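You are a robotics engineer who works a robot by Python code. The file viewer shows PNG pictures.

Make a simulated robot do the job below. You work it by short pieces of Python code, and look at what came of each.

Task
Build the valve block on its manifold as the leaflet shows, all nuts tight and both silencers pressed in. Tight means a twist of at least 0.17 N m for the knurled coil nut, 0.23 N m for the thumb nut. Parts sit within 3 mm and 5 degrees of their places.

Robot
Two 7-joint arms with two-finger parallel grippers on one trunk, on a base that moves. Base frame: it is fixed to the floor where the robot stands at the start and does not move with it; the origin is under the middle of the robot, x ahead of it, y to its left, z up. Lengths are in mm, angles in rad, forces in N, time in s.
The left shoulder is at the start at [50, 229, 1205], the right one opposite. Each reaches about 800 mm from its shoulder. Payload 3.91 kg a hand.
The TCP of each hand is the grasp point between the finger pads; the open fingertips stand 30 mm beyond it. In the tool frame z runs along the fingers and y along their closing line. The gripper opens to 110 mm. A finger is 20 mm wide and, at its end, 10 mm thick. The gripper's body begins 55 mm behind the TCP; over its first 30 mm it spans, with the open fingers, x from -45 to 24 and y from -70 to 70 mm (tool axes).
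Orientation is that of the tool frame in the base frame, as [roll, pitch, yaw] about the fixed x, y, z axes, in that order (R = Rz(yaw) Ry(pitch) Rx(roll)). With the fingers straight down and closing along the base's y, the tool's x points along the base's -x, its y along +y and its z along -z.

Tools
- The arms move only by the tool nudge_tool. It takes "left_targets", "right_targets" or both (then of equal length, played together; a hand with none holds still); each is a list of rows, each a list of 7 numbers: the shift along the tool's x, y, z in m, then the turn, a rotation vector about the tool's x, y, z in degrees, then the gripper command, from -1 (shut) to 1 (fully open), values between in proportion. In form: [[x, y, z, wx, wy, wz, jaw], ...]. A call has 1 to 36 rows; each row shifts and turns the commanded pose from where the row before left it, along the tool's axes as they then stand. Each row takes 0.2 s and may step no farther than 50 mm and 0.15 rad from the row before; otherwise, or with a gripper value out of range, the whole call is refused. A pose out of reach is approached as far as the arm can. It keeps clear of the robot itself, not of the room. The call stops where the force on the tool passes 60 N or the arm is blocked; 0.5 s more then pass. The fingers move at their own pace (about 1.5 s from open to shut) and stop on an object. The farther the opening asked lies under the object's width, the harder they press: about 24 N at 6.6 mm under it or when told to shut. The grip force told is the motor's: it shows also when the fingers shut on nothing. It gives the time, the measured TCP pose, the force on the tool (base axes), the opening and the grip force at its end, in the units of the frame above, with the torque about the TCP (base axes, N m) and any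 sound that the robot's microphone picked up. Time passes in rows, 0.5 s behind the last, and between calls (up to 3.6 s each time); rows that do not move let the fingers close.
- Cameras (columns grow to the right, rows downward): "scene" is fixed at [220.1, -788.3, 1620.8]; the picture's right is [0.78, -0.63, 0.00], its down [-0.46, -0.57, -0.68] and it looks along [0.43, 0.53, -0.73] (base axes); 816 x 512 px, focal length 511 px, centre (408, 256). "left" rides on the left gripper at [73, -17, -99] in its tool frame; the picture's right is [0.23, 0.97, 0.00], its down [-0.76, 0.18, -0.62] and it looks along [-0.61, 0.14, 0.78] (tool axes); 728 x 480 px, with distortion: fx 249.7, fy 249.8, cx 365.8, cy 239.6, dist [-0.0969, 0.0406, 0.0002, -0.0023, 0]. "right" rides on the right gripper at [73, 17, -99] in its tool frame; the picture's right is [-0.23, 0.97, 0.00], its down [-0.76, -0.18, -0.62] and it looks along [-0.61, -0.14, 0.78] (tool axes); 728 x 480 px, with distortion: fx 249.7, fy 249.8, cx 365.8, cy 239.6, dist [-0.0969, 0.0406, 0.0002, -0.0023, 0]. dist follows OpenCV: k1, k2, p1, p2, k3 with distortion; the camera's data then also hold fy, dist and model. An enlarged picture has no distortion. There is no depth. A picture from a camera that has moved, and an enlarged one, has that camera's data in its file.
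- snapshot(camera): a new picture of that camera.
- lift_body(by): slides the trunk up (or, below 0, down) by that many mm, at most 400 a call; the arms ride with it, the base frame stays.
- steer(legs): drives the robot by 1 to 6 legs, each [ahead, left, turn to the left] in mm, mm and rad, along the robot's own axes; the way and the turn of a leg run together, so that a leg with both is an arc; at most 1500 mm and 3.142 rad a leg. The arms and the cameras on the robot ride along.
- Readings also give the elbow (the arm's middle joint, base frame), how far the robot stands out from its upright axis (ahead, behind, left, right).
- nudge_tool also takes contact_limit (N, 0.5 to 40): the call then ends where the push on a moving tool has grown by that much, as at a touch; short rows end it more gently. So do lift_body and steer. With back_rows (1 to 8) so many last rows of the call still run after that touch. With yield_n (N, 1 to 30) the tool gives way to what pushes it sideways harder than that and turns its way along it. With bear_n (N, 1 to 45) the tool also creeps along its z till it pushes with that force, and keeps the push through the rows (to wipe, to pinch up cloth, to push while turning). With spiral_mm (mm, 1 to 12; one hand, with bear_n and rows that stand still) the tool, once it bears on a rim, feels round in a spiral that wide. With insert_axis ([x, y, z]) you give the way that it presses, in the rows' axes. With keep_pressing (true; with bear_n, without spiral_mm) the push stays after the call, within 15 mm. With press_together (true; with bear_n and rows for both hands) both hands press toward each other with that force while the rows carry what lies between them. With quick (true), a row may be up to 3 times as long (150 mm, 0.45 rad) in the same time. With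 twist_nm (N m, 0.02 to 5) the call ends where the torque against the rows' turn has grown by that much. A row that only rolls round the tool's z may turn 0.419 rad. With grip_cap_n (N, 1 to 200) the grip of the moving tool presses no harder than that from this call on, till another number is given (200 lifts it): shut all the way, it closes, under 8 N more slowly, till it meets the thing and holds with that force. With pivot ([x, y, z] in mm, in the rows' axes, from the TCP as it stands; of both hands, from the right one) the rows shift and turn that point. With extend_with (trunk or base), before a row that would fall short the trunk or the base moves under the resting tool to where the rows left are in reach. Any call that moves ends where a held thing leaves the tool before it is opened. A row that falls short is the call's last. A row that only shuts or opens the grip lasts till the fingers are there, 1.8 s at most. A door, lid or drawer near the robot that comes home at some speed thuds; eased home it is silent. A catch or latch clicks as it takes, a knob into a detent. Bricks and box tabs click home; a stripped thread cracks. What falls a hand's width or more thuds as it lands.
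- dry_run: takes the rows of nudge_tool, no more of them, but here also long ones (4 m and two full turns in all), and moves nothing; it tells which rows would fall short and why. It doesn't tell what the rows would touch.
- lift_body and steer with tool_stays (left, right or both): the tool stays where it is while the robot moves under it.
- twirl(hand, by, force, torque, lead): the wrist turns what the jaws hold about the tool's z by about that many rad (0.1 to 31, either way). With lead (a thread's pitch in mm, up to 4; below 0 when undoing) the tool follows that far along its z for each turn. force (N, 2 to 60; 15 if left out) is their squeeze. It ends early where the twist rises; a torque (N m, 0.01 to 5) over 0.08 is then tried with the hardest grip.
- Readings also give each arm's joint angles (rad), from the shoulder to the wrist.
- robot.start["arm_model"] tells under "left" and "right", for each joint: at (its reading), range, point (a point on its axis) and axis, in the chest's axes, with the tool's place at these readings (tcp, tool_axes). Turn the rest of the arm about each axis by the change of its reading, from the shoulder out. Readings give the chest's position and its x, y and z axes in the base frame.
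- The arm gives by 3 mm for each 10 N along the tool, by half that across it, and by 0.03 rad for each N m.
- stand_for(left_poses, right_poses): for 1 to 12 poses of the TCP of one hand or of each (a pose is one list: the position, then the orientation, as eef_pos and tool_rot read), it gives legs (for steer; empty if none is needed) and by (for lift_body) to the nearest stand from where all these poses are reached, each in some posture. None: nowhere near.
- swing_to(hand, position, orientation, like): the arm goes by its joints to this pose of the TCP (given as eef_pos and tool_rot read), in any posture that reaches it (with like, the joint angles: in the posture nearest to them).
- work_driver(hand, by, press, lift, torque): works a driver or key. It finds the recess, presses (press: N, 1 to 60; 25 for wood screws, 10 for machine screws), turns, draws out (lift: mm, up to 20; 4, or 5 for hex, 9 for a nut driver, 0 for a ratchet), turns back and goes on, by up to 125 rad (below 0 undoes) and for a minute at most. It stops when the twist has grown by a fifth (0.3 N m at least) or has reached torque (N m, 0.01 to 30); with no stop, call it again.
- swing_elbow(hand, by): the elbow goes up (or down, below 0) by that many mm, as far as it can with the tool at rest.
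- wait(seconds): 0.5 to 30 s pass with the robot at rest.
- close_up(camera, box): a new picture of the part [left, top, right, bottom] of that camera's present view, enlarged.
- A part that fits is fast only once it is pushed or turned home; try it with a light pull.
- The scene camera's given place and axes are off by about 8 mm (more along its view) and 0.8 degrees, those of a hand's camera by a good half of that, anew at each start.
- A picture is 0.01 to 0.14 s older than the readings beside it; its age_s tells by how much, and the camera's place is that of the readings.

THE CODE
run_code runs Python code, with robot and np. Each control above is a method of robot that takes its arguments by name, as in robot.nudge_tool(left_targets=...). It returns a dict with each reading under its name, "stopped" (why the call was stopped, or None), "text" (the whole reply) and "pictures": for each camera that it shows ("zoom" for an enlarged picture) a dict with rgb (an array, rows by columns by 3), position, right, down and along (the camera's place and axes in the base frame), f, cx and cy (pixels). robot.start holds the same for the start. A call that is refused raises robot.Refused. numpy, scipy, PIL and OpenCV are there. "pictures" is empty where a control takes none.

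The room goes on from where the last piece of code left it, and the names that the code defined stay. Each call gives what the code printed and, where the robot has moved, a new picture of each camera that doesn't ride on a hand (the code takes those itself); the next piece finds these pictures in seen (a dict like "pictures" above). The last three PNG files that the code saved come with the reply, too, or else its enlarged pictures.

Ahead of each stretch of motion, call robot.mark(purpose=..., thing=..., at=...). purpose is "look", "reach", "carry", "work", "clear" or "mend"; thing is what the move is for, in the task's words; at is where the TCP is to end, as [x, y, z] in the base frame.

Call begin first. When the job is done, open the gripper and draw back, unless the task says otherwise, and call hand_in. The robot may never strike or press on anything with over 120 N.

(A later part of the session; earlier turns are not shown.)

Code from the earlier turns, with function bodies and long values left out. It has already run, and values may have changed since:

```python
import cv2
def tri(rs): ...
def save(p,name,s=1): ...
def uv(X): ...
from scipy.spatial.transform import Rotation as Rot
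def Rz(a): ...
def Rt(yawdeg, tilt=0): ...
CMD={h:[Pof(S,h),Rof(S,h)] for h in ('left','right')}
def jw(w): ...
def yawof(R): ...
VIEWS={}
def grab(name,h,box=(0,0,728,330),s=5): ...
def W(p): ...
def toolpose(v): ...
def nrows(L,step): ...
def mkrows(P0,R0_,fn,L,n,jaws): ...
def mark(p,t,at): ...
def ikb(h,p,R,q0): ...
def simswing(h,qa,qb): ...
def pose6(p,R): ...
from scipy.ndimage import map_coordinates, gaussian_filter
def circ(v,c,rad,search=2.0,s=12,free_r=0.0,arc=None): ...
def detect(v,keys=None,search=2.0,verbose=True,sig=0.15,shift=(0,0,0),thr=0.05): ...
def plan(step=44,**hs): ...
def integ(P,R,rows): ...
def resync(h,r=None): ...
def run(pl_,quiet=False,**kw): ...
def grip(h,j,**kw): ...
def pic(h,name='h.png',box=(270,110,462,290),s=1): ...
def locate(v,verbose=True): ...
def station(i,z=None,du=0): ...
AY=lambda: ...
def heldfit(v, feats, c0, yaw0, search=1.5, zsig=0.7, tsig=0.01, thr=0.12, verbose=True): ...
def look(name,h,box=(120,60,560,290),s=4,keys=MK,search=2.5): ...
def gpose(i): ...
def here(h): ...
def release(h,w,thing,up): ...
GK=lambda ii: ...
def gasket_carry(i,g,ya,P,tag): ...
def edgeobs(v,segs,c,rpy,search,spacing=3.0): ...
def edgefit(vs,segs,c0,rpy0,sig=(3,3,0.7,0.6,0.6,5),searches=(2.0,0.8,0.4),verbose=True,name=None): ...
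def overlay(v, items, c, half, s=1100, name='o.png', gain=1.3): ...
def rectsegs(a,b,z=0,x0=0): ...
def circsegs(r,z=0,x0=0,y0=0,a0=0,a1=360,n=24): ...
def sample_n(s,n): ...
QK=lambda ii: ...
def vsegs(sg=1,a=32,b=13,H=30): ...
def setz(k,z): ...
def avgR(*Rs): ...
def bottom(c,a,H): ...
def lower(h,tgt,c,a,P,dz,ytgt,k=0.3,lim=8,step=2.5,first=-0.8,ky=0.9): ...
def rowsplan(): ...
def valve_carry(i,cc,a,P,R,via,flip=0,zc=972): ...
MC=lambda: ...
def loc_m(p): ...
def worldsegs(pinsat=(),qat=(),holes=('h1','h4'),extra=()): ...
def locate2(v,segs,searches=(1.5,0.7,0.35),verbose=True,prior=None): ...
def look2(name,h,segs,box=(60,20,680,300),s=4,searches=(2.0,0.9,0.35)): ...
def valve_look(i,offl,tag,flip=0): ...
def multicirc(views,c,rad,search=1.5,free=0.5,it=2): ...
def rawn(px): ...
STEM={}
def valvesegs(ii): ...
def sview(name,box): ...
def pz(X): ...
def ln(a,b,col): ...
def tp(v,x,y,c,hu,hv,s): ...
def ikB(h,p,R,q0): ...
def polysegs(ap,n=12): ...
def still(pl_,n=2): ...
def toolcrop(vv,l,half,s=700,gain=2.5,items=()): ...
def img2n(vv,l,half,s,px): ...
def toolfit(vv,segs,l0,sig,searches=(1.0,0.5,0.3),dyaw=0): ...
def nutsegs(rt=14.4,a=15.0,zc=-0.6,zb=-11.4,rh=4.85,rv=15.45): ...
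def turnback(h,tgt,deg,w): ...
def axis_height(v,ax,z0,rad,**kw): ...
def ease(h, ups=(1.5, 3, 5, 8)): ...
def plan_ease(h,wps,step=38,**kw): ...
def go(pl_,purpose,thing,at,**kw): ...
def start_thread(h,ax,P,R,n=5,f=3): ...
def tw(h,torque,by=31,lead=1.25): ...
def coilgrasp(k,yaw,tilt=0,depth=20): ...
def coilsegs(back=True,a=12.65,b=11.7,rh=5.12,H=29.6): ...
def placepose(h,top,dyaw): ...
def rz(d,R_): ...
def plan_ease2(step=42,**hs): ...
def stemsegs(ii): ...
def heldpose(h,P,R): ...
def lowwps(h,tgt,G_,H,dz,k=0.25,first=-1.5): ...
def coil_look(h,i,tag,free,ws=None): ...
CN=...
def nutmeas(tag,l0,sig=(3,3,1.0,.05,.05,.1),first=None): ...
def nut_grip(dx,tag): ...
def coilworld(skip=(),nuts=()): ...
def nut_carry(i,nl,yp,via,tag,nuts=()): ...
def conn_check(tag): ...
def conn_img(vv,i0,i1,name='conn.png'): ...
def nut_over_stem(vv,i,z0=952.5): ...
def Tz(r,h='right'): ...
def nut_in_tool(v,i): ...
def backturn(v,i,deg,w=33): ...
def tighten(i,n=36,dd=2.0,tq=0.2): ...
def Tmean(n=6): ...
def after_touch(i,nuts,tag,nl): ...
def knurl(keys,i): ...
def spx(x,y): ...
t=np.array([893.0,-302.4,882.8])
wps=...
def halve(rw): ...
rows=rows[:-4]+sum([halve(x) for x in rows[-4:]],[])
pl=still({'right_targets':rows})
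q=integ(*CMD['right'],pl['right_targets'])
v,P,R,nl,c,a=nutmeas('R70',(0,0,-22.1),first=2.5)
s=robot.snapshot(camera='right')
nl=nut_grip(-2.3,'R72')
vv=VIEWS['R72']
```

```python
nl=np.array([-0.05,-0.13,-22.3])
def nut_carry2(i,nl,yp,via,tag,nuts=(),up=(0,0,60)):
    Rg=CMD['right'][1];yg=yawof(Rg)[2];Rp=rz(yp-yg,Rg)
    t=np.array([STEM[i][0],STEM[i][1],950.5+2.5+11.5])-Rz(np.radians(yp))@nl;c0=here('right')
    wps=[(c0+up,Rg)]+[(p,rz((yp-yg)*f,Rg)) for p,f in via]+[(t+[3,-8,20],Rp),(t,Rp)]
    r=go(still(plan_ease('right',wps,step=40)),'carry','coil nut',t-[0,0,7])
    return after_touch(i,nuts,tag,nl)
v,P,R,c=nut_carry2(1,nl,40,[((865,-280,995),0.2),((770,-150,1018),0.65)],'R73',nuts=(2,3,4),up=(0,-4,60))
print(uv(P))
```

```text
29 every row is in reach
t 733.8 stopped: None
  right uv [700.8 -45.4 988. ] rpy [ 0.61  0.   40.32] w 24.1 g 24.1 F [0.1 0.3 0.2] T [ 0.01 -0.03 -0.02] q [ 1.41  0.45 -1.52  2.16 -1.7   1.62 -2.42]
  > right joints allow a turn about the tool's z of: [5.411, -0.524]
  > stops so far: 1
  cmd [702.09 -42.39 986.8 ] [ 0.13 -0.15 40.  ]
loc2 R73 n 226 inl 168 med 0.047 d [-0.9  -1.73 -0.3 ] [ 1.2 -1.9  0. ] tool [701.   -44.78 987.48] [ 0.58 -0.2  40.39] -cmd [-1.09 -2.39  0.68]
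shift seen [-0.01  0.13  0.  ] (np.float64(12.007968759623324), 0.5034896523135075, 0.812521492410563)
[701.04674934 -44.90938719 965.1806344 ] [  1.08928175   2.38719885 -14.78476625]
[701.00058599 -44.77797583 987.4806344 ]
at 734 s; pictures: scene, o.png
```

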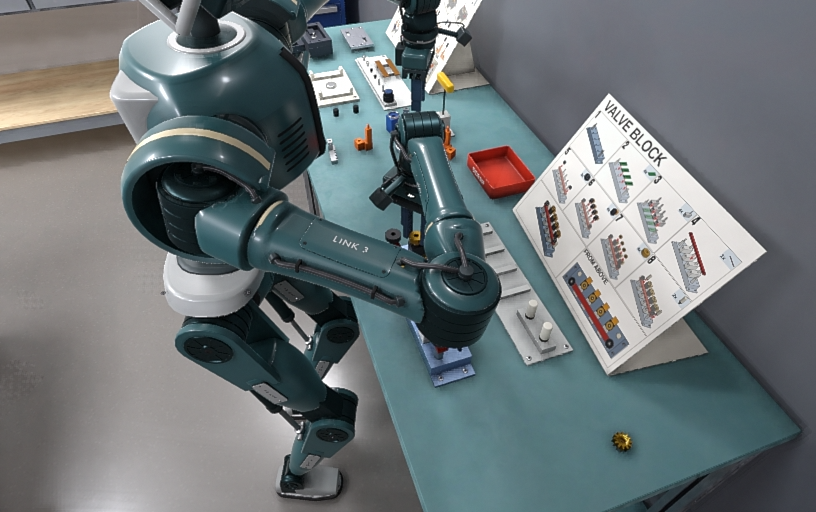

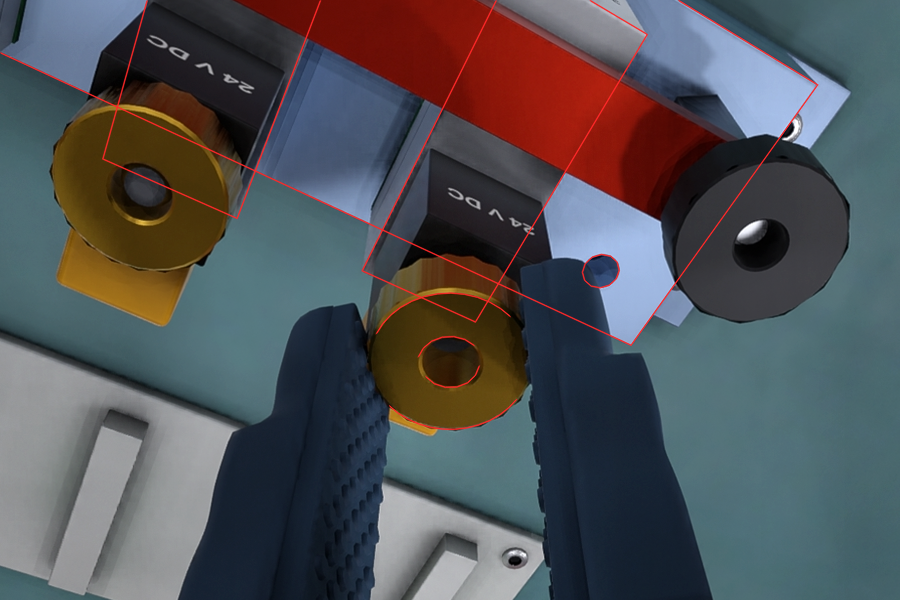

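```python
c=uv(P+R@np.array([-nl[0],nl[1],-nl[2]]));print(c,STEM[1]-c)
mark('carry','coil nut',[STEM[1][0],STEM[1][1],980])
r=lower('right',STEM[1],c,[0,0,0],P,-11,0,k=0.25,lim=4,step=2.0,first=-0.6)
v,P,R,c=after_touch(1,(2,3,4),'R74',nl)
c=uv(P+R@np.array([-nl[0],nl[1],-nl[2]]));print(c,STEM[1]-c)
```

```text
[700.95864772 -44.68839712 965.18041877] [  1.17738336   2.16620878 -14.78455063]
shift [0.9  1.57]
t 736.1 stopped: stopped in row 9 (right hand): the force on the tool changed by as much as was asked; the commanded pose now lies on the row's line, as far along as the tool got
  right uv [701.4 -42.7 981.5] rpy [ 0.49 -0.11 40.32] w 24.1 g 24.0 F [0.4 1.1 0.4] T [-0.03 -0.06  0.  ] q [ 1.4   0.44 -1.54  2.15 -1.72  1.62 -2.42]
  > right joints allow a turn about the tool's z of: [5.411, -0.524]
  > stops so far: 1
  > stopped in row 9 (right hand): the force on the tool changed by as much as was asked; the commanded pose now lies on the row's line, as far along as the tool got
  cmd [701.54 -42.37 981.07] [ 0.5  -0.09 40.31]
loc2 R74 n 234 inl 171 med 0.072 d [-0.02 -0.45 -0.26] [-0.6 -2.   0.3] tool [701.89 -42.45 980.53] [ 0.45 -0.17 40.33] -cmd [ 0.35 -0.08 -0.54]
shift seen [-0.23  0.17  0.  ] (np.float64(11.924675122009736), 0.6193886412602547, 0.8435083051719112)
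[701.93531634 -42.57970703 958.23242254] [ 0.20071475  0.05751869 -7.8365544 ]
[701.8731046  -42.40493016 958.23203551] [ 0.26292648 -0.11725818 -7.83616737]
at 736 s; pictures: scene, o.png
```

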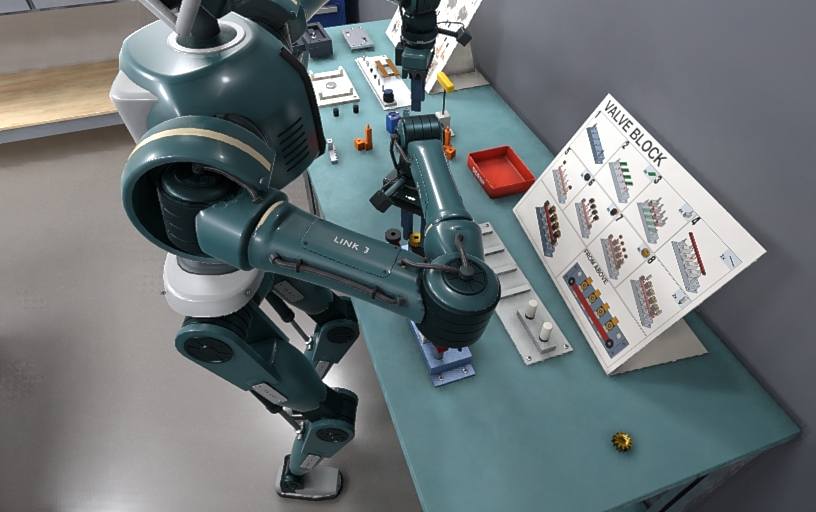

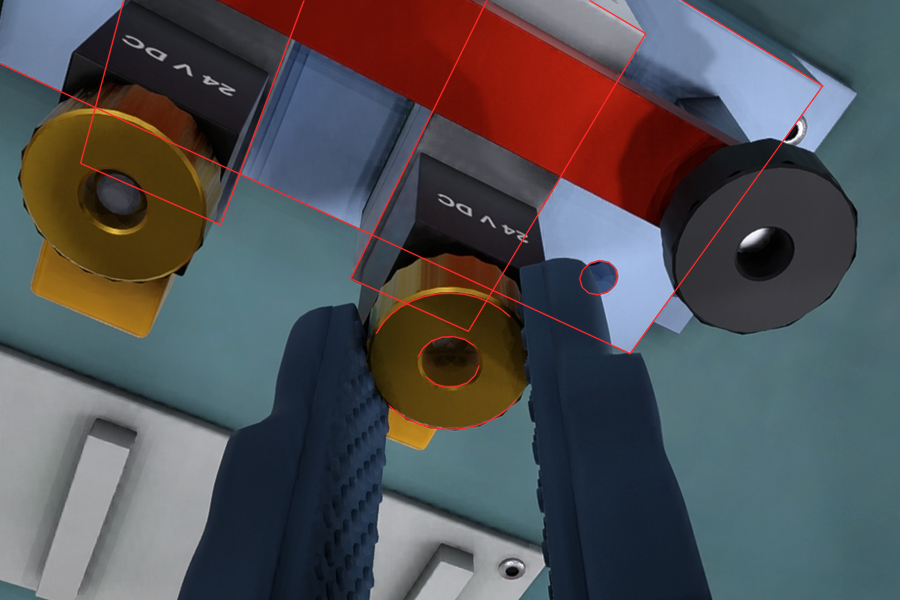

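```python
mark('work','coil nut',[STEM[1][0],STEM[1][1],975])
r=start_thread('right',STEM[1],P,R,n=13)
resync('right')
v=grab('R75','right',(295,150,440,250),s=5)
save(v.top(np.r_[STEM[1][:2],957],30,25,10),'o.png')
```

```text
t 739.6 stopped: None
  right uv [703.2 -42.9 980.2] rpy [-3.000e-02 -6.300e-01  1.073e+02] w 24.1 g 23.3 F [-0.7  0.3  2.4] T [-0.02  0.02  0.03] q [ 1.02  0.37 -1.19  2.16 -1.93  1.96  2.6 ]
  > right joints allow a turn about the tool's z of: [0.349, -5.585]
  > stops so far: 1
at 740 s; pictures: scene, o.png
```

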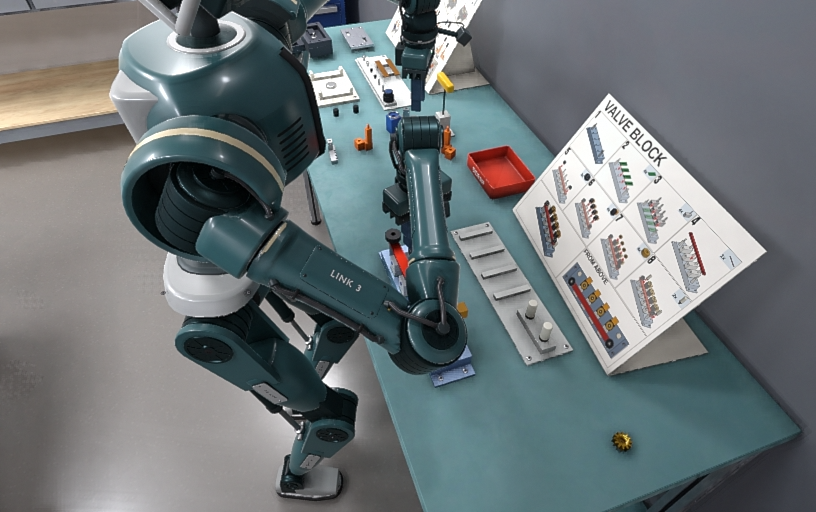

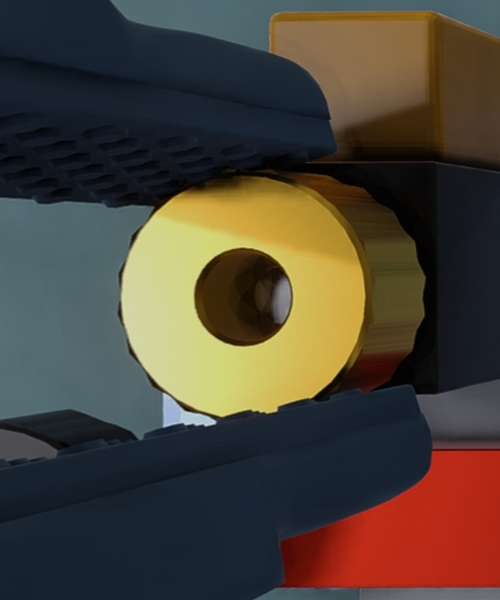

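```python
r=tw('right',0.25)
v=grab('R76','right',(295,150,440,250),s=5)
print(nut_over_stem(v,1),STEM[1])
print(nut_in_tool(v,1)[3])
save(v.top(np.r_[STEM[1][:2],953],30,25,10),'o.png')
```

```text
t 805.4 stopped: None
  right uv [702.8 -42.7 974.3] rpy [ -0.49  -0.4  107.01] w 37.9 g 0.1 F [-1.6  0.2 -0.5] T [ 0.01 -0.01  0.02] q [ 1.06  0.39 -1.24  2.16 -1.92  1.9   2.62]
  > stops so far: 1
  > fingers rolled: 18.85
  > strokes: 7
((np.float64(953.08), array([-0.01, -0.  ]), np.float64(12.01), 2.51), (np.float64(953.04), array([-0., -0.]), np.float64(4.84), 3.09), array([-0.11,  0.14,  0.  ]), np.float64(3.01), 3.87) [702.13603109 -42.52218834 950.39586814]
[  0.44   0.5  -24.24]
at 805 s; pictures: scene, o.png
```

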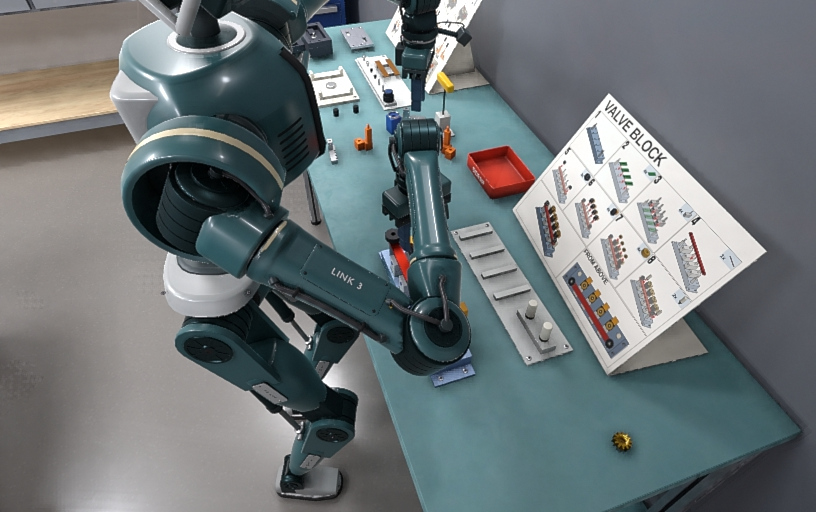

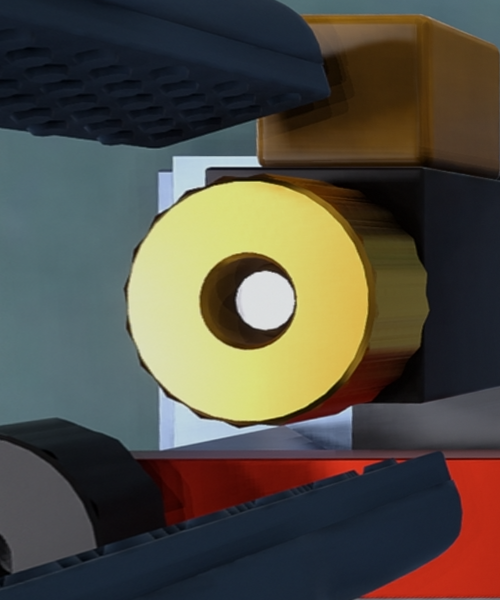

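```python
pl,t=backturn(v,1,125);print(t,here('right'))
r=go(pl,'work','coil nut',t)
r=grip('right',-1,quiet=True);print('w',r['right_width'],r['right_grip_force'],'Tz',Tz(r),r['right_ft_force'])
r=run({'right_targets':[[0,0,0,0,0,6,-1]]*9+[[0,0,0,0,0,4,-1],[0,0,0,0,0,3,-1]]+[[0,0,0,0,0,1.7,-1]]*16+[[0,0,0,0,0,0,-1]]*1},twist_nm=0.34)
print(r['right_wrist_torque'])
v=grab('R77','right',(295,150,440,250),s=5)
print(nut_over_stem(v,1))
knurl(['R76','R77'],1)
```

```text
[702.52337234 -42.4061583  974.62823249] [702.17137234 -42.8061583  974.46763566]
19 every row is in reach
t 809.5 stopped: None
  right uv [702.4 -43.1 974.4] rpy [ 1.5000e-01 -1.1000e-01 -1.2786e+02] w 33.1 g 0.1 F [-0.4  0.7  0. ] T [-0.01  0.02 -0.02] q [ 1.36  0.44 -1.53  2.15 -1.76  1.64  0.52]
  > right joints allow a turn about the tool's z of: [2.618, -3.491]
  > stops so far: 1
  cmd [702.52 -42.41 974.63] [   0.      0.   -127.96]
w 24.1 24.1 Tz 0.01 [0.3, 1.0, 0.2]
t 816.0 stopped: None
  right uv [702.9 -42.5 974.2] rpy [ -0.15   0.23 144.25] w 23.4 g 24.1 F [1.  2.6 0.3] T [ 0.16 -0.05  0.13] q [ 1.26  0.43 -1.44  2.15 -1.81  1.72  2.03]
  > right joints allow a turn about the tool's z of: [1.047, -5.061]
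  > stops so far: 1
  cmd [702.52 -42.41 974.63] [  0.     0.   143.84]
[0.13, -0.1, 0.13]
((np.float64(952.91), array([-0., -0.]), np.float64(12.05), 0.28), (np.float64(953.01), array([0.01, 0.01]), np.float64(4.8), 0.58), array([-1.11,  0.59,  0.  ]), np.float64(3.01), 1.33)
at 816 s; pictures: scene, o.png
```

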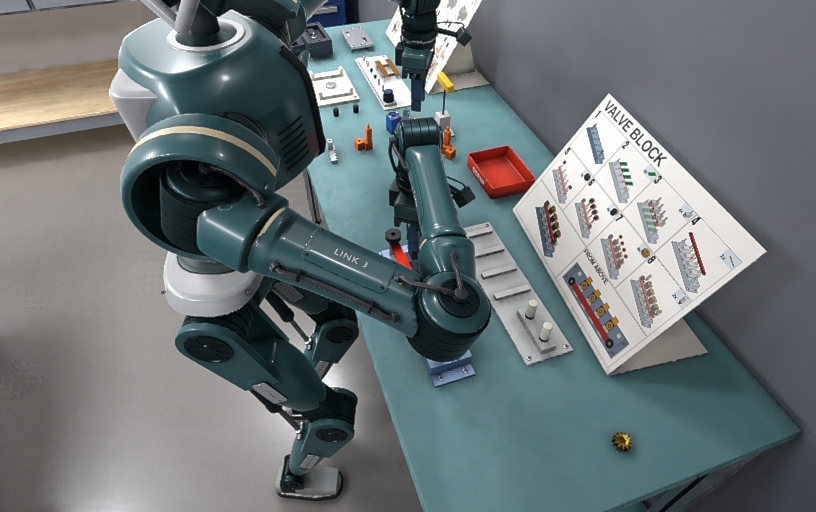

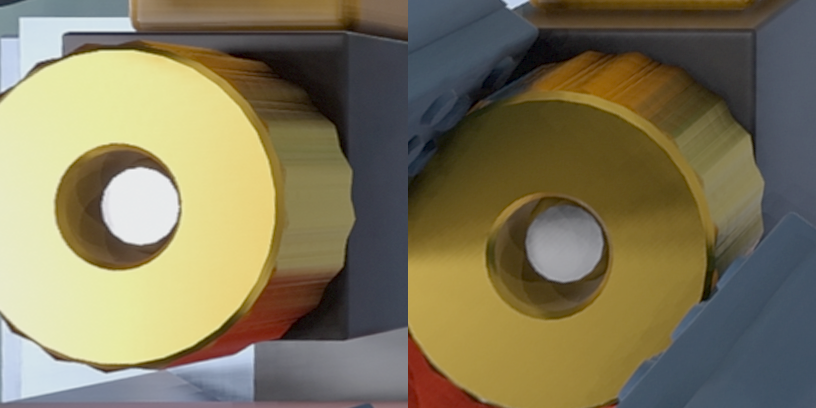

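```python
r=run({'right_targets':[[0,0,0,0,0,1.5,-1]]*10+[[0,0,0,0,0,0,-1]]*1},twist_nm=0.2)
print(r['right_wrist_torque'])
v=grab('R78','right',(295,150,440,250),s=5)
print(nut_over_stem(v,1))
knurl(['R77','R78'],1)
```

```text
t 820.2 stopped: None
  right uv [703.2 -42.6 974.3] rpy [-9.0000e-02  6.0000e-02  1.2941e+02] w 23.5 g 23.7 F [ 3.  -0.1  0.9] T [ 0.02 -0.09  0.19] q [ 1.24  0.43 -1.42  2.15 -1.82  1.74  2.28]
  > right joints allow a turn about the tool's z of: [0.698, -5.236]
  > stops so far: 1
  cmd [702.52 -42.41 974.63] [  0.     0.   128.84]
[-0.01, -0.09, 0.19]
((np.float64(952.87), array([-0.05, -0.02]), np.float64(12.06), 0.38), (np.float64(952.86), array([-0., -0.]), np.float64(4.87), 2.34), array([0.22, 2.26, 0.  ]), np.float64(3.04), 3.85)
at 820 s; pictures: scene, o.png
```

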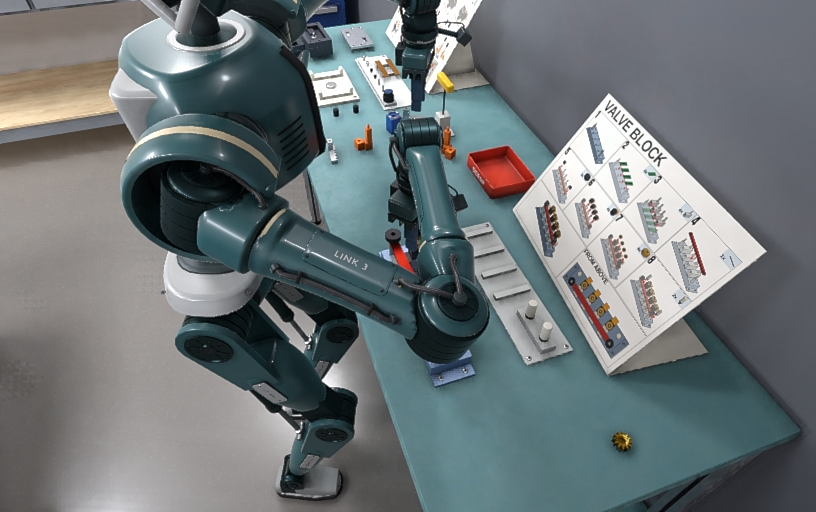

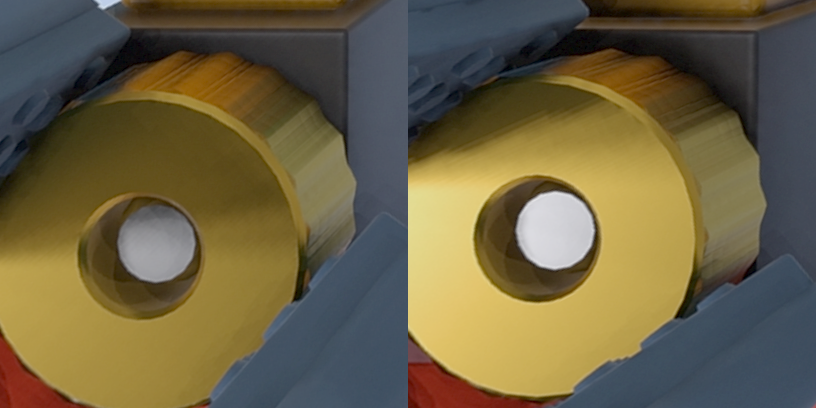

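```python
r=run({'right_targets':[[0,0,0,0,0,1.5,-1]]*7+[[0,0,0,0,0,0,-1]]*1},twist_nm=0.2)
print(r['right_wrist_torque'])
v=grab('R79','right',(295,150,440,250),s=5)
print(nut_over_stem(v,1))
knurl(['R78','R79'],1)
```

```text
t 821.9 stopped: None
  right uv [703.1 -42.7 974.3] rpy [ -0.32   0.   118.76] w 24.1 g 24.2 F [0.4 1.  0.1] T [ 0.04 -0.02  0.17] q [ 1.22  0.43 -1.4   2.16 -1.83  1.75  2.46]
  > right joints allow a turn about the tool's z of: [0.524, -5.411]
  > stops so far: 1
  cmd [702.52 -42.41 974.63] [  0.     0.   118.34]
[0.03, -0.03, 0.17]
((np.float64(952.82), array([0., 0.]), np.float64(11.98), 0.45), (np.float64(952.81), array([-0.01, -0.  ]), np.float64(4.83), 2.86), array([-0.28,  0.49,  0.  ]), np.float64(3.02), 4.06)
at 822 s; pictures: scene, o.png
```

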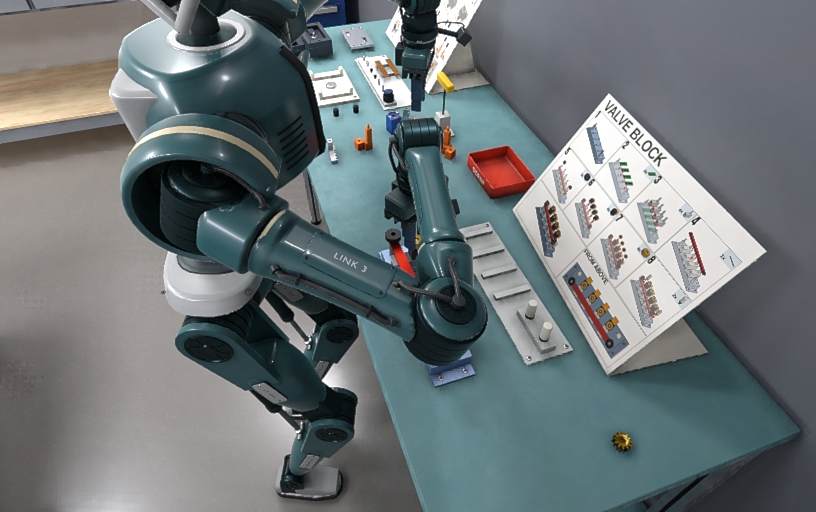

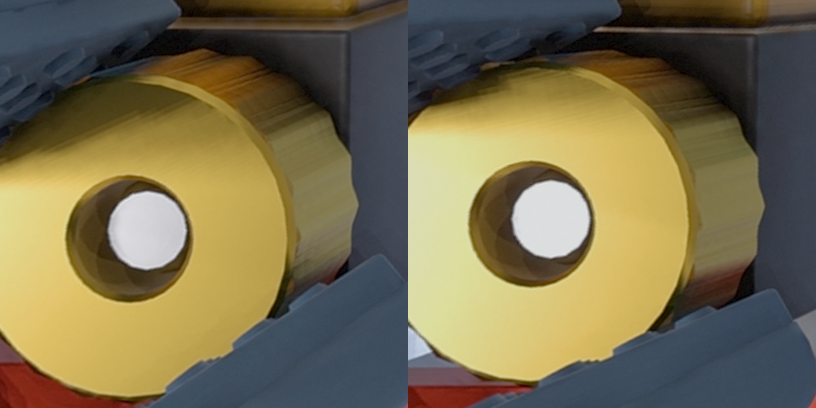

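```python
ims=[]
for k in ['R62','R71','S','R14','R24','R25']:
    try:
        im=overlay(VIEWS[k],[],np.array([857,-262,895.]),(32,40),s=380,name=None,gain=1.2)
        im=cv2.resize(im,(380,475));cv2.putText(im,k,(5,20),0,0.7,(255,0,0),2);ims.append(im)
    except Exception as e: print(k,e);ims.append(np.zeros((475,380,3),np.uint8))
save(np.vstack([np.hstack(ims[:3]),np.hstack(ims[3:])]),'o.png')
for k in ['R62','R71','S','R14','R24','R25']: print(k,uv(VIEWS[k].pose()[0]).round(0),VIEWS[k].d.round(3))
```

```text
R62 [ 837. -250.  983.] [0. 0. 0. 0. 0. 0.]
R71 [ 908. -229.  982.] [0. 0. 0. 0. 0. 0.]
S [ 474. -651. 1604.] [ 0.  0. -0. -0. -0.  0.]
R14 [864. -91. 989.] [ 0.645 -0.334  0.519 -0.    -0.     0.   ]
R24 [ 795. -113.  989.] [ 0.207 -0.883 -0.332  0.001  0.     0.001]
R25 [ 796. -113.  980.] [ 0.782  0.328 -0.338  0.001  0.001  0.001]
at 822 s; pictures: o.png
```

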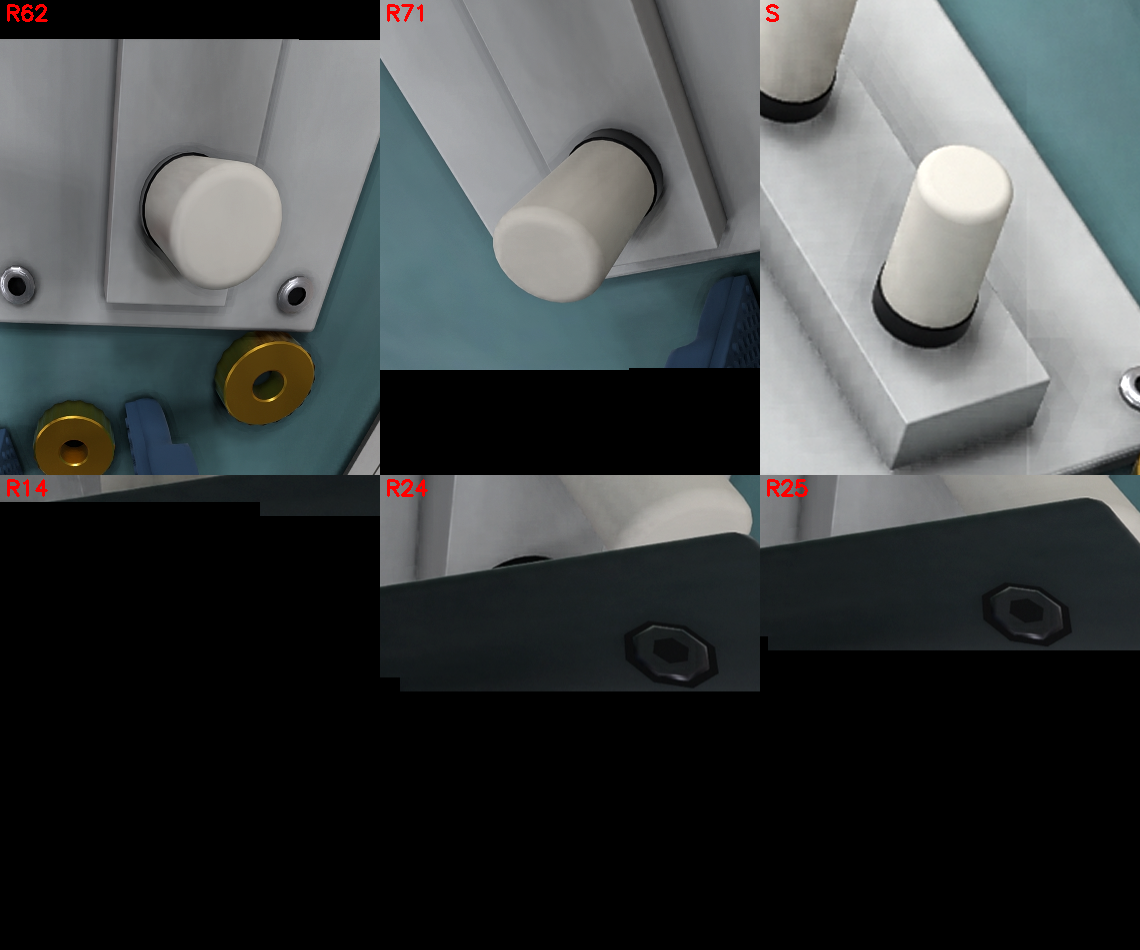

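```python
VIEWS['R62'].d[:3]=W([-0.53,-0.03,-1.4]);VIEWS['R71'].d[:3]=W([-0.2,0.95,0])
ims=[]
for z,c2 in ((915,(857,-262)),(869,(857,-266))):
    row=[]
    for k in ['R62','R71','S']:
        im=np.array(VIEWS[k].top([c2[0],c2[1],z],20,22,9)).copy()
        for g in range(-20,21,10):
            cv2.line(im,(int((22+g)*9),0),(int((22+g)*9),8),(255,0,0),1);cv2.line(im,(0,int((20+g)*9)),(8,int((20+g)*9)),(255,0,0),1)
        cv2.drawMarker(im,(198,180),(255,0,0),cv2.MARKER_CROSS,10,1)
        row.append(im)
    ims.append(np.hstack(row))
save(np.vstack(ims),'o.png')
```

```text
at 822 s; pictures: o.png
```

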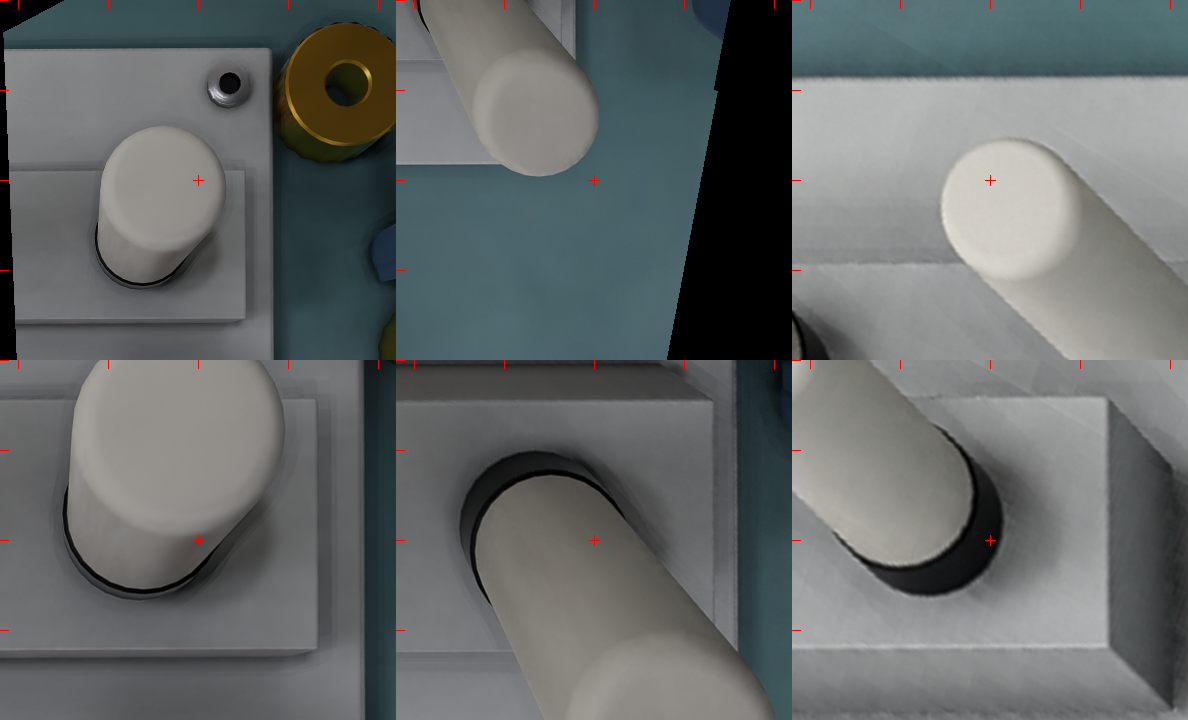

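```python
c_=[857,-262,915]
X,e=tri([tp(VIEWS['R62'],163,188,c_,20,22,9),tp(VIEWS['R71'],140,113,c_,20,22,9),tp(VIEWS['S'],219,209,c_,20,22,9)]);print(uv(X),e)
def silsegs(r=7.8,rc=8.25,zt=38,zc=5):
    return circsegs(r-1.0,zt,0,0,n=24)+circsegs(r,zt-1.2,0,0,n=24)+circsegs(rc,zc,0,0,n=24)+circsegs(rc,0,0,0,n=24)
SA=np.array([858.8,-259.3,869.0]);SB=SA+[0,50,0]
ims=[]
for cc,ks in ((SA,['R62','R71','S']),(SB,['R71','S','R24'])):
    row=[]
    for k in ks:
        im=overlay(VIEWS[k],[(silsegs(),cc,(0,0,0))],cc+[0,0,20],(26,28),s=400,name=None,gain=1.2)
        im=cv2.resize(im,(400,430));cv2.putText(im,k,(5,20),0,0.7,(255,0,0),2);row.append(im)
    ims.append(np.hstack(row))
save(np.vstack(ims),'o.png')
```

```text
[ 858.69267171 -259.25589355  906.04659588] [0.04196229558564271, 0.03560506431349143, 0.057100053517752984]
at 822 s; pictures: o.png
```

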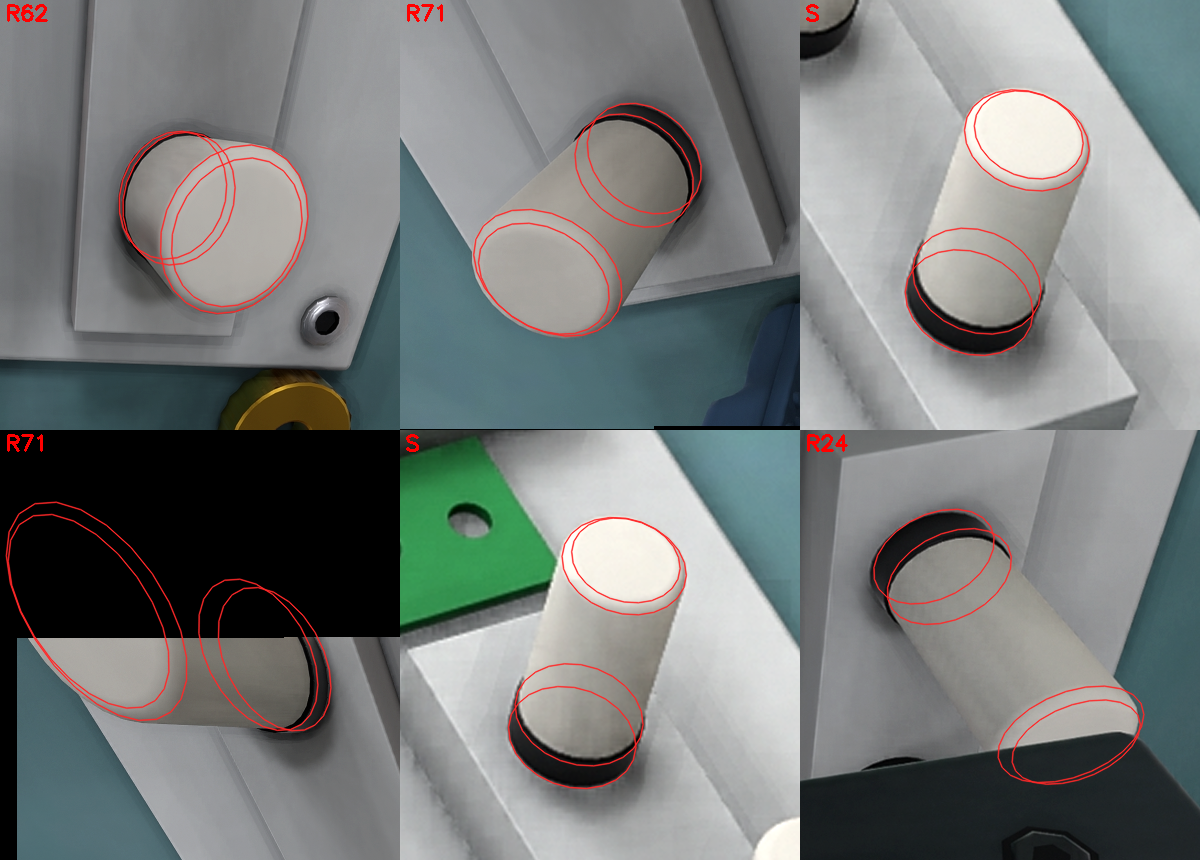

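```python
z1=robot.close_up(camera='scene',box=[610,255,720,345])['pictures']['zoom']
z2=robot.close_up(camera='scene',box=[545,255,655,370])['pictures']['zoom']
from PIL import Image
Image.fromarray(z1['rgb']).save('a.png');Image.fromarray(z2['rgb']).save('b.png')
```

```text
at 822 s; pictures: a.png, b.png
```

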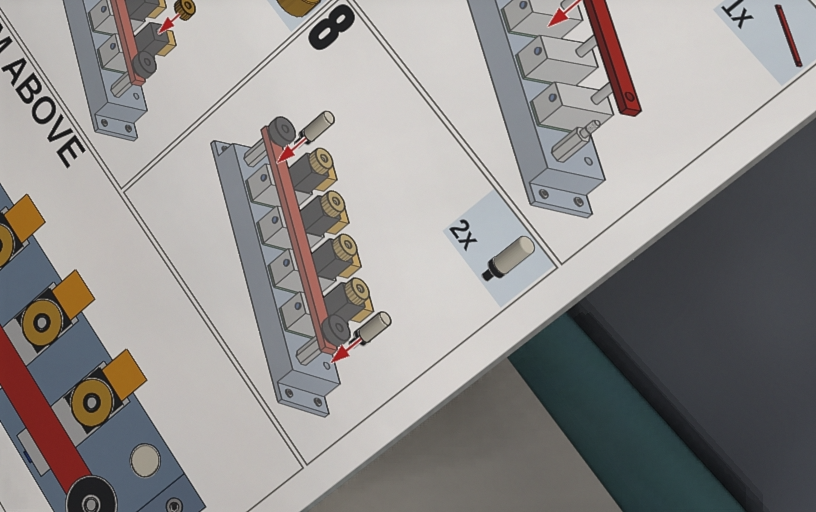

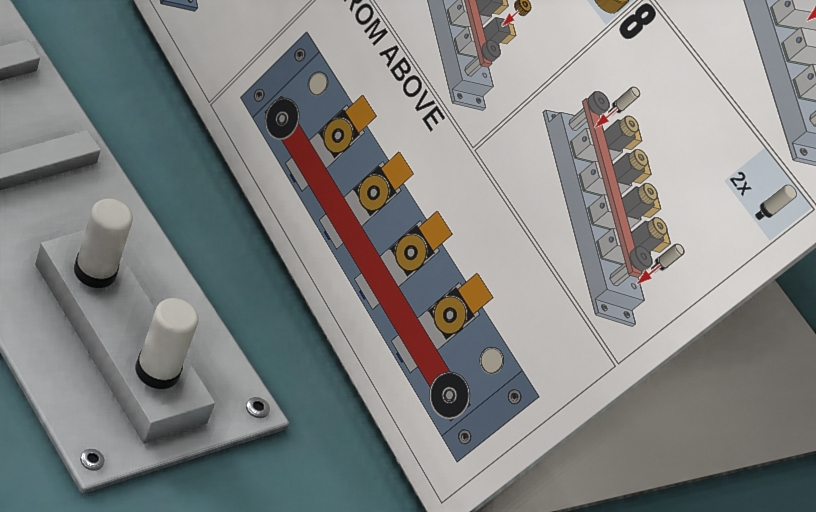

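```python
SA=np.array([858.75,-259.3,869.0]);SB=np.array([858.8,-209.4,869.0])
resync('right')
release('right',33,'coil nut',45)
c0=here('right');Rg=CMD['right'][1];y0=yawof(Rg)[2];print(y0)
t=SB+[0,0,42];Rp=Rt(180)
wps=[(c0+[0,0,35],Rt(y0+5)),((770,-115,1016),Rt(y0+35)),(t+[-14,14,80],Rt(177)),(t+[0,0,35],Rp),(t,Rp)]
pl=still(plan_ease('right',wps,step=30))
print(len(pl['right_targets']))
Pp,Rr=CMD['right']
for k in range(len(pl['right_targets'])):
    q=integ(Pp,Rr,pl['right_targets'][:k+1]);print(uv(q[0]).round(0),yawof(q[1])[2].round(0),end=' | ')
print(robot.dry_run(**pl)['text'])
save(v.top(np.r_[STEM[1][:2],953],20,15,5),'o.png')
```

```text
118.77838640859535
23
[702. -42. 976.] 119.0 | [702. -42. 979.] 119.0 | [702. -42. 984.] 119.0 | [702. -42. 992.] 119.0 | [702. -42. 996.] 120.0 | [ 702.  -42. 1006.] 122.0 | [ 703.  -44. 1011.] 127.0 | [ 710.  -51. 1013.] 132.0 | [ 722.  -64. 1014.] 137.0 | [ 737.  -79. 1015.] 143.0 | [ 753.  -96. 1016.] 148.0 | [ 768. -113. 1016.] 153.0 | [ 783. -129. 1015.] 158.0 | [ 799. -146. 1012.] 164.0 | [ 816. -165. 1007.] 169.0 | [ 834. -184.  999.] 174.0 | [ 850. -201.  982.] 178.0 | [ 858. -209.  955.] 180.0 | [ 859. -209.  931.] 180.0 | [ 859. -209.  916.] 180.0 | [ 859. -209.  911.] 180.0 | [ 859. -209.  911.] 180.0 | [ 859. -209.  911.] 180.0 | every row is in reach
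at 823 s; pictures: scene, o.png
```

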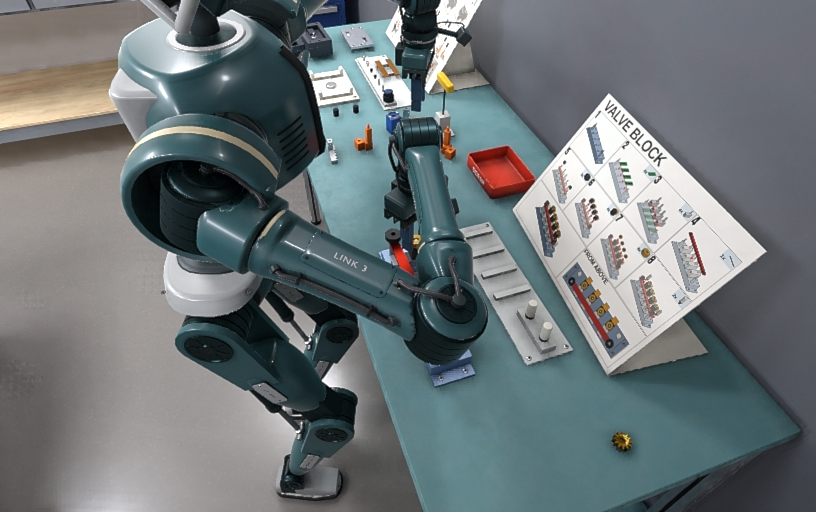

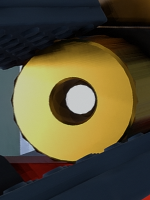

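```python
r=go(pl,'reach','silencer',t)
v=grab('R80','right',(280,150,460,310),s=5);P,R=toolpose(v);print(uv(P),yawof(R))
overlay(v,[(silsegs(8.0,8.4),SB,(0,0,0))],SB+[0,0,22],(34,30),s=900,gain=1.2)
```

```text
23 every row is in reach
t 827.8 stopped: None
  right uv [ 856.3 -211.4  910.7] rpy [   0.21   -0.34 -180.  ] w 33.0 g 0.1 F [-0.3  0.2  0.8] T [ 0.02 -0.    0.  ] q [ 1.27  0.58 -1.47  1.49 -1.81  1.49  0.62]
  > right joints allow a turn about the tool's z of: [2.443, -3.665]
  > stops so far: 1
  cmd [ 858.8 -209.4  911. ] [  0.   0. 180.]
[ 857.0252236  -210.91032581  911.31113086] [ 1.19863277e-02 -2.45304267e-01  1.79994642e+02]
at 828 s; pictures: scene, o.png
```

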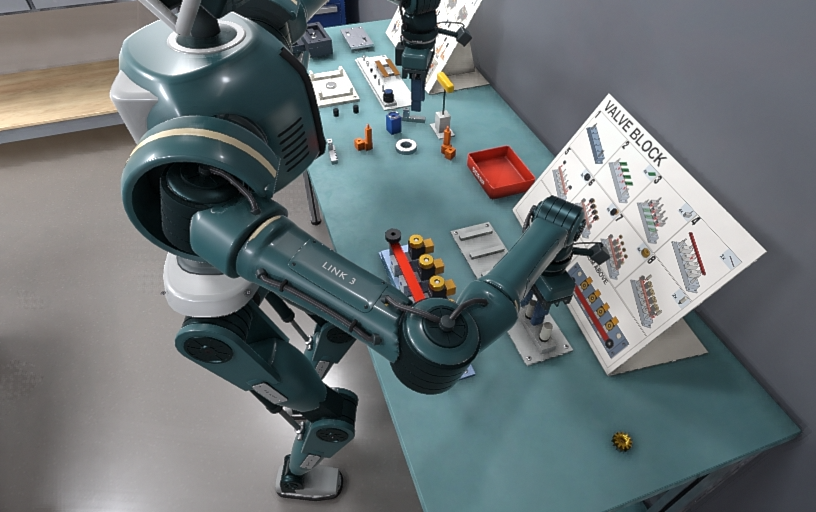

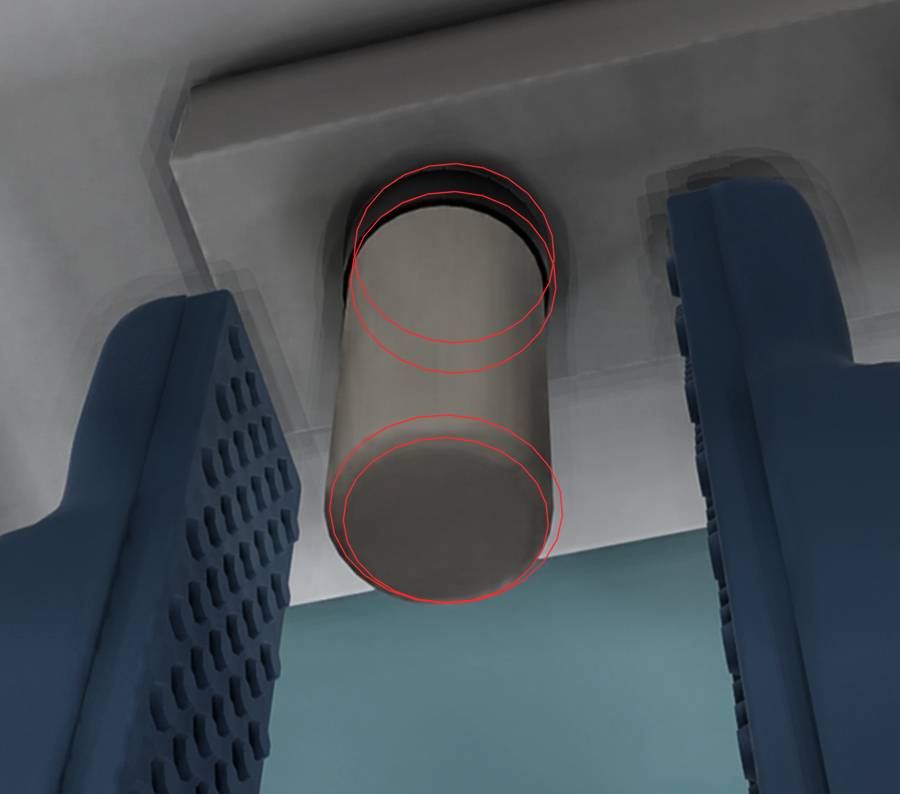

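```python
from scipy.optimize import least_squares
SIL=dict(r=7.9,rc=8.45,zc=5.0,H=38.0,f=1.5)
def silpts(o,b,tl,S,parts):
    # o camera (bench), b base centre, tl tilt (deg about u,v); returns points and in-image neighbours
    Rm=Rot.from_rotvec(np.radians([tl[0],tl[1],0])).as_matrix();ol=Rm.T@(o-b)
    az=np.arctan2(ol[1],ol[0]);D=np.hypot(*ol[:2]);out=[];tag=[]
    def pt(r,a,z): return np.array([r*np.cos(a),r*np.sin(a),z])
    if 'side' in parts:
        for s in (1,-1):
            a=az+s*np.arccos(min(1,S['r']/D))
            for z in np.linspace(9,34,10): out.append((pt(S['r'],a,z),pt(S['r'],a,z+0.1)));tag.append('side')
    if 'junc' in parts:
        for a in az+np.radians(np.linspace(-62,62,16)): out.append((pt(S['r'],a,S['zc']),pt(S['r'],a+.01,S['zc'])));tag.append('junc')
    if 'foot' in parts:
        for a in az+np.radians(np.linspace(-62,62,16)): out.append((pt(S['rc'],a,0),pt(S['rc'],a+.01,0)));tag.append('foot')
    if 'top' in parts:
        def sp(a):
            c=pt(S['r']-S['f'],a,S['H']-S['f']);d=c-ol;e=np.array([np.cos(a),np.sin(a),0]);be=np.arctan2(d@e,-d[2])
            return c+S['f']*(np.cos(be)*e+np.sin(be)*np.array([0,0,1.]))
        for a in az+np.pi+np.radians(np.linspace(-60,60,16)): out.append((sp(a),sp(a+.01)));tag.append('top')
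    out=np.array(out);return out@Rm.T+b,np.array(tag)
def siledges(v,b,tl,S,parts,search):
    o=uv(v.pose()[0]);pp,tag=silpts(o,b,tl,S,parts)
    n0=v.n(np.array([W(p) for p in pp[:,0]]));n1=v.n(np.array([W(p) for p in pp[:,1]]));t_=n1-n0;t_/=np.linalg.norm(t_,axis=1)[:,None];nr=np.c_[-t_[:,1],t_[:,0]]
    dep=np.linalg.norm(b+[0,0,20]-o);ss=np.arange(-search,search+.001,0.02)
    prof=0
    for k in (-0.3,-0.15,0,0.15,0.3):
        g=n0[:,None]+nr[:,None]*ss[None,:,None]/dep+t_[:,None]*k/dep;prof=prof+np.sqrt(v.sample_n(g).astype(float)+5)
    gr=np.linalg.norm(gaussian_filter(prof,(0,4*max(1,dep/400),0),order=(0,1,0),mode='nearest'),axis=-1);i=gr.argmax(1)
    ok=(i>2)&(i<len(ss)-3)&(prof.min((1,2))>5*np.sqrt(5)+.01)
    return n0+nr*ss[i][:,None]/dep,nr,ok,dep,tag
def silfit(views,b,tl=(0,0),S=None,free=(),sig=(3,3,1,1,1),parts=('side','junc','foot','top'),searches=(1.2,0.5,0.3),verbose=True):
    S=dict(S or SIL);x0=np.r_[b,tl,[S[k] for k in free]];x=x0.copy();sg=np.r_[sig,[1.0]*len(free)]
    def un(x): 
        S2=dict(S);S2.update(dict(zip(free,x[5:])));return x[:3],x[3:5],S2
    for se in searches:
        E=[siledges(v,*un(x),parts,se) for v in views]
        def res(x,pri=True):
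            out=[]
            for v,(m,nr,ok,dep,tag) in zip(views,E):
                pp,_=silpts(uv(v.pose()[0]),*un(x),parts);n0=v.n(np.array([W(p) for p in pp[:,0]]))
                out.append((((n0-m)*nr).sum(1)*dep)[ok])
            out=np.concatenate(out)
            return np.r_[out,0.08*(x-x0)/sg] if pri else out
        x=least_squares(res,x,loss='cauchy',f_scale=0.08).x
    e=res(x,False);tg=np.concatenate([t_[ok] for _,_,ok,_,t_ in E])
    if verbose: print('sil',x[:3].round(2),'tilt',x[3:5].round(2),{k:round(v_,2) for k,v_ in un(x)[2].items()},{k:(int((tg==k).sum()),round(float(np.median(abs(e[tg==k]))),3)) for k in set(tg)})
    return un(x)
b,tl,S1=silfit([VIEWS[k] for k in ('R62','R71','S')],SA,free=('r','rc','zc','H'),sig=(3,3,.3,.1,.1),searches=(0.45,0.3,0.25))
b2,tl2,S2=silfit([v],SB+[-0.3,0.5,0],S=S1,sig=(3,3,1.0,.3,.3),searches=(0.6,0.4,0.3))
print('in tool',R.T@(W(b2)-P))
```

```text
sil [ 858.81 -259.38  870.01] tilt [-0.07 -0.3 ] {'r': np.float64(7.99), 'rc': np.float64(8.54), 'zc': np.float64(4.24), 'H': np.float64(36.98), 'f': 1.5} {np.str_('foot'): (47, 0.041), np.str_('top'): (46, 0.04), np.str_('side'): (57, 0.036), np.str_('junc'): (43, 0.072)}
sil [ 858.7  -208.74  869.78] tilt [0.15 0.07] {'r': np.float64(7.99), 'rc': np.float64(8.54), 'zc': np.float64(4.24), 'H': np.float64(36.98), 'f': 1.5} {np.str_('foot'): (16, 0.023), np.str_('top'): (16, 0.034), np.str_('side'): (20, 0.009), np.str_('junc'): (3, 0.126)}
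in tool [ 1.85295469 -2.17560128 41.51961821]
at 828 s; pictures: none, as the robot has not moved
```

```python
SIL=S1
def sil_grip(l,tag,b):
    mark('reach','silencer',here('right'))
    r=run({'right_targets':[[float(0.9*l[0]/1000),float(0.9*l[1]/1000),0,0,0,0,jw(27)],[0,0,0,0,0,0,jw(24)],[0,0,0,0,0,0,-1]]},grip_cap_n=200)
    v=grab(tag,'right',(280,150,460,310),s=5);P,R=toolpose(v)
    b0=uv(P+R@np.array([0,0,l[2]]))
    b2,tl2,S2=silfit([v],b0,sig=(2,2,.4,1,1),parts=('side','foot','top'),searches=(1.0,0.4,0.3))
    l2=R.T@(W(b2)-P);ax=R.T@W(Rot.from_rotvec(np.radians([tl2[0],tl2[1],0])).apply([0,0,-1.]));print('in tool',l2.round(2),'axis',np.degrees(ax[:2]).round(2))
    overlay(v,[(silsegs(8.0,8.5,37,4.2),b2,(tl2[0],tl2[1],0))],b2+[0,0,22],(34,30),s=900,gain=1.2)
    return v,P,R,l2,ax
v,P,R,ls,axs=sil_grip(R.T@(W(b2)-P),'R81',b2)
```

```text
t 828.9 stopped: None
  right uv [ 859.3 -209.9  912. ] rpy [ 9.000e-02 -2.900e-01  1.796e+02] w 15.0 g 24.2 F [ 0.5 -0.1  0.1] T [ 0.02 -0.02  0.  ] q [ 1.27  0.58 -1.47  1.48 -1.81  1.49  0.62]
  > right joints allow a turn about the tool's z of: [2.443, -3.665]
  > stops so far: 1
  cmd [ 860.47 -207.44  911.  ] [  0.   0. 180.]
sil [ 860.82 -209.58  873.48] tilt [0.62 2.62] {'r': np.float64(7.99), 'rc': np.float64(8.54), 'zc': np.float64(4.24), 'H': np.float64(36.98), 'f': 1.5} {np.str_('foot'): (16, 0.03), np.str_('top'): (16, 0.049), np.str_('side'): (20, 0.062)}
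in tool [ 1.23  0.38 37.63] axis [-2.44 -0.68]
at 829 s; pictures: scene, o.png
```

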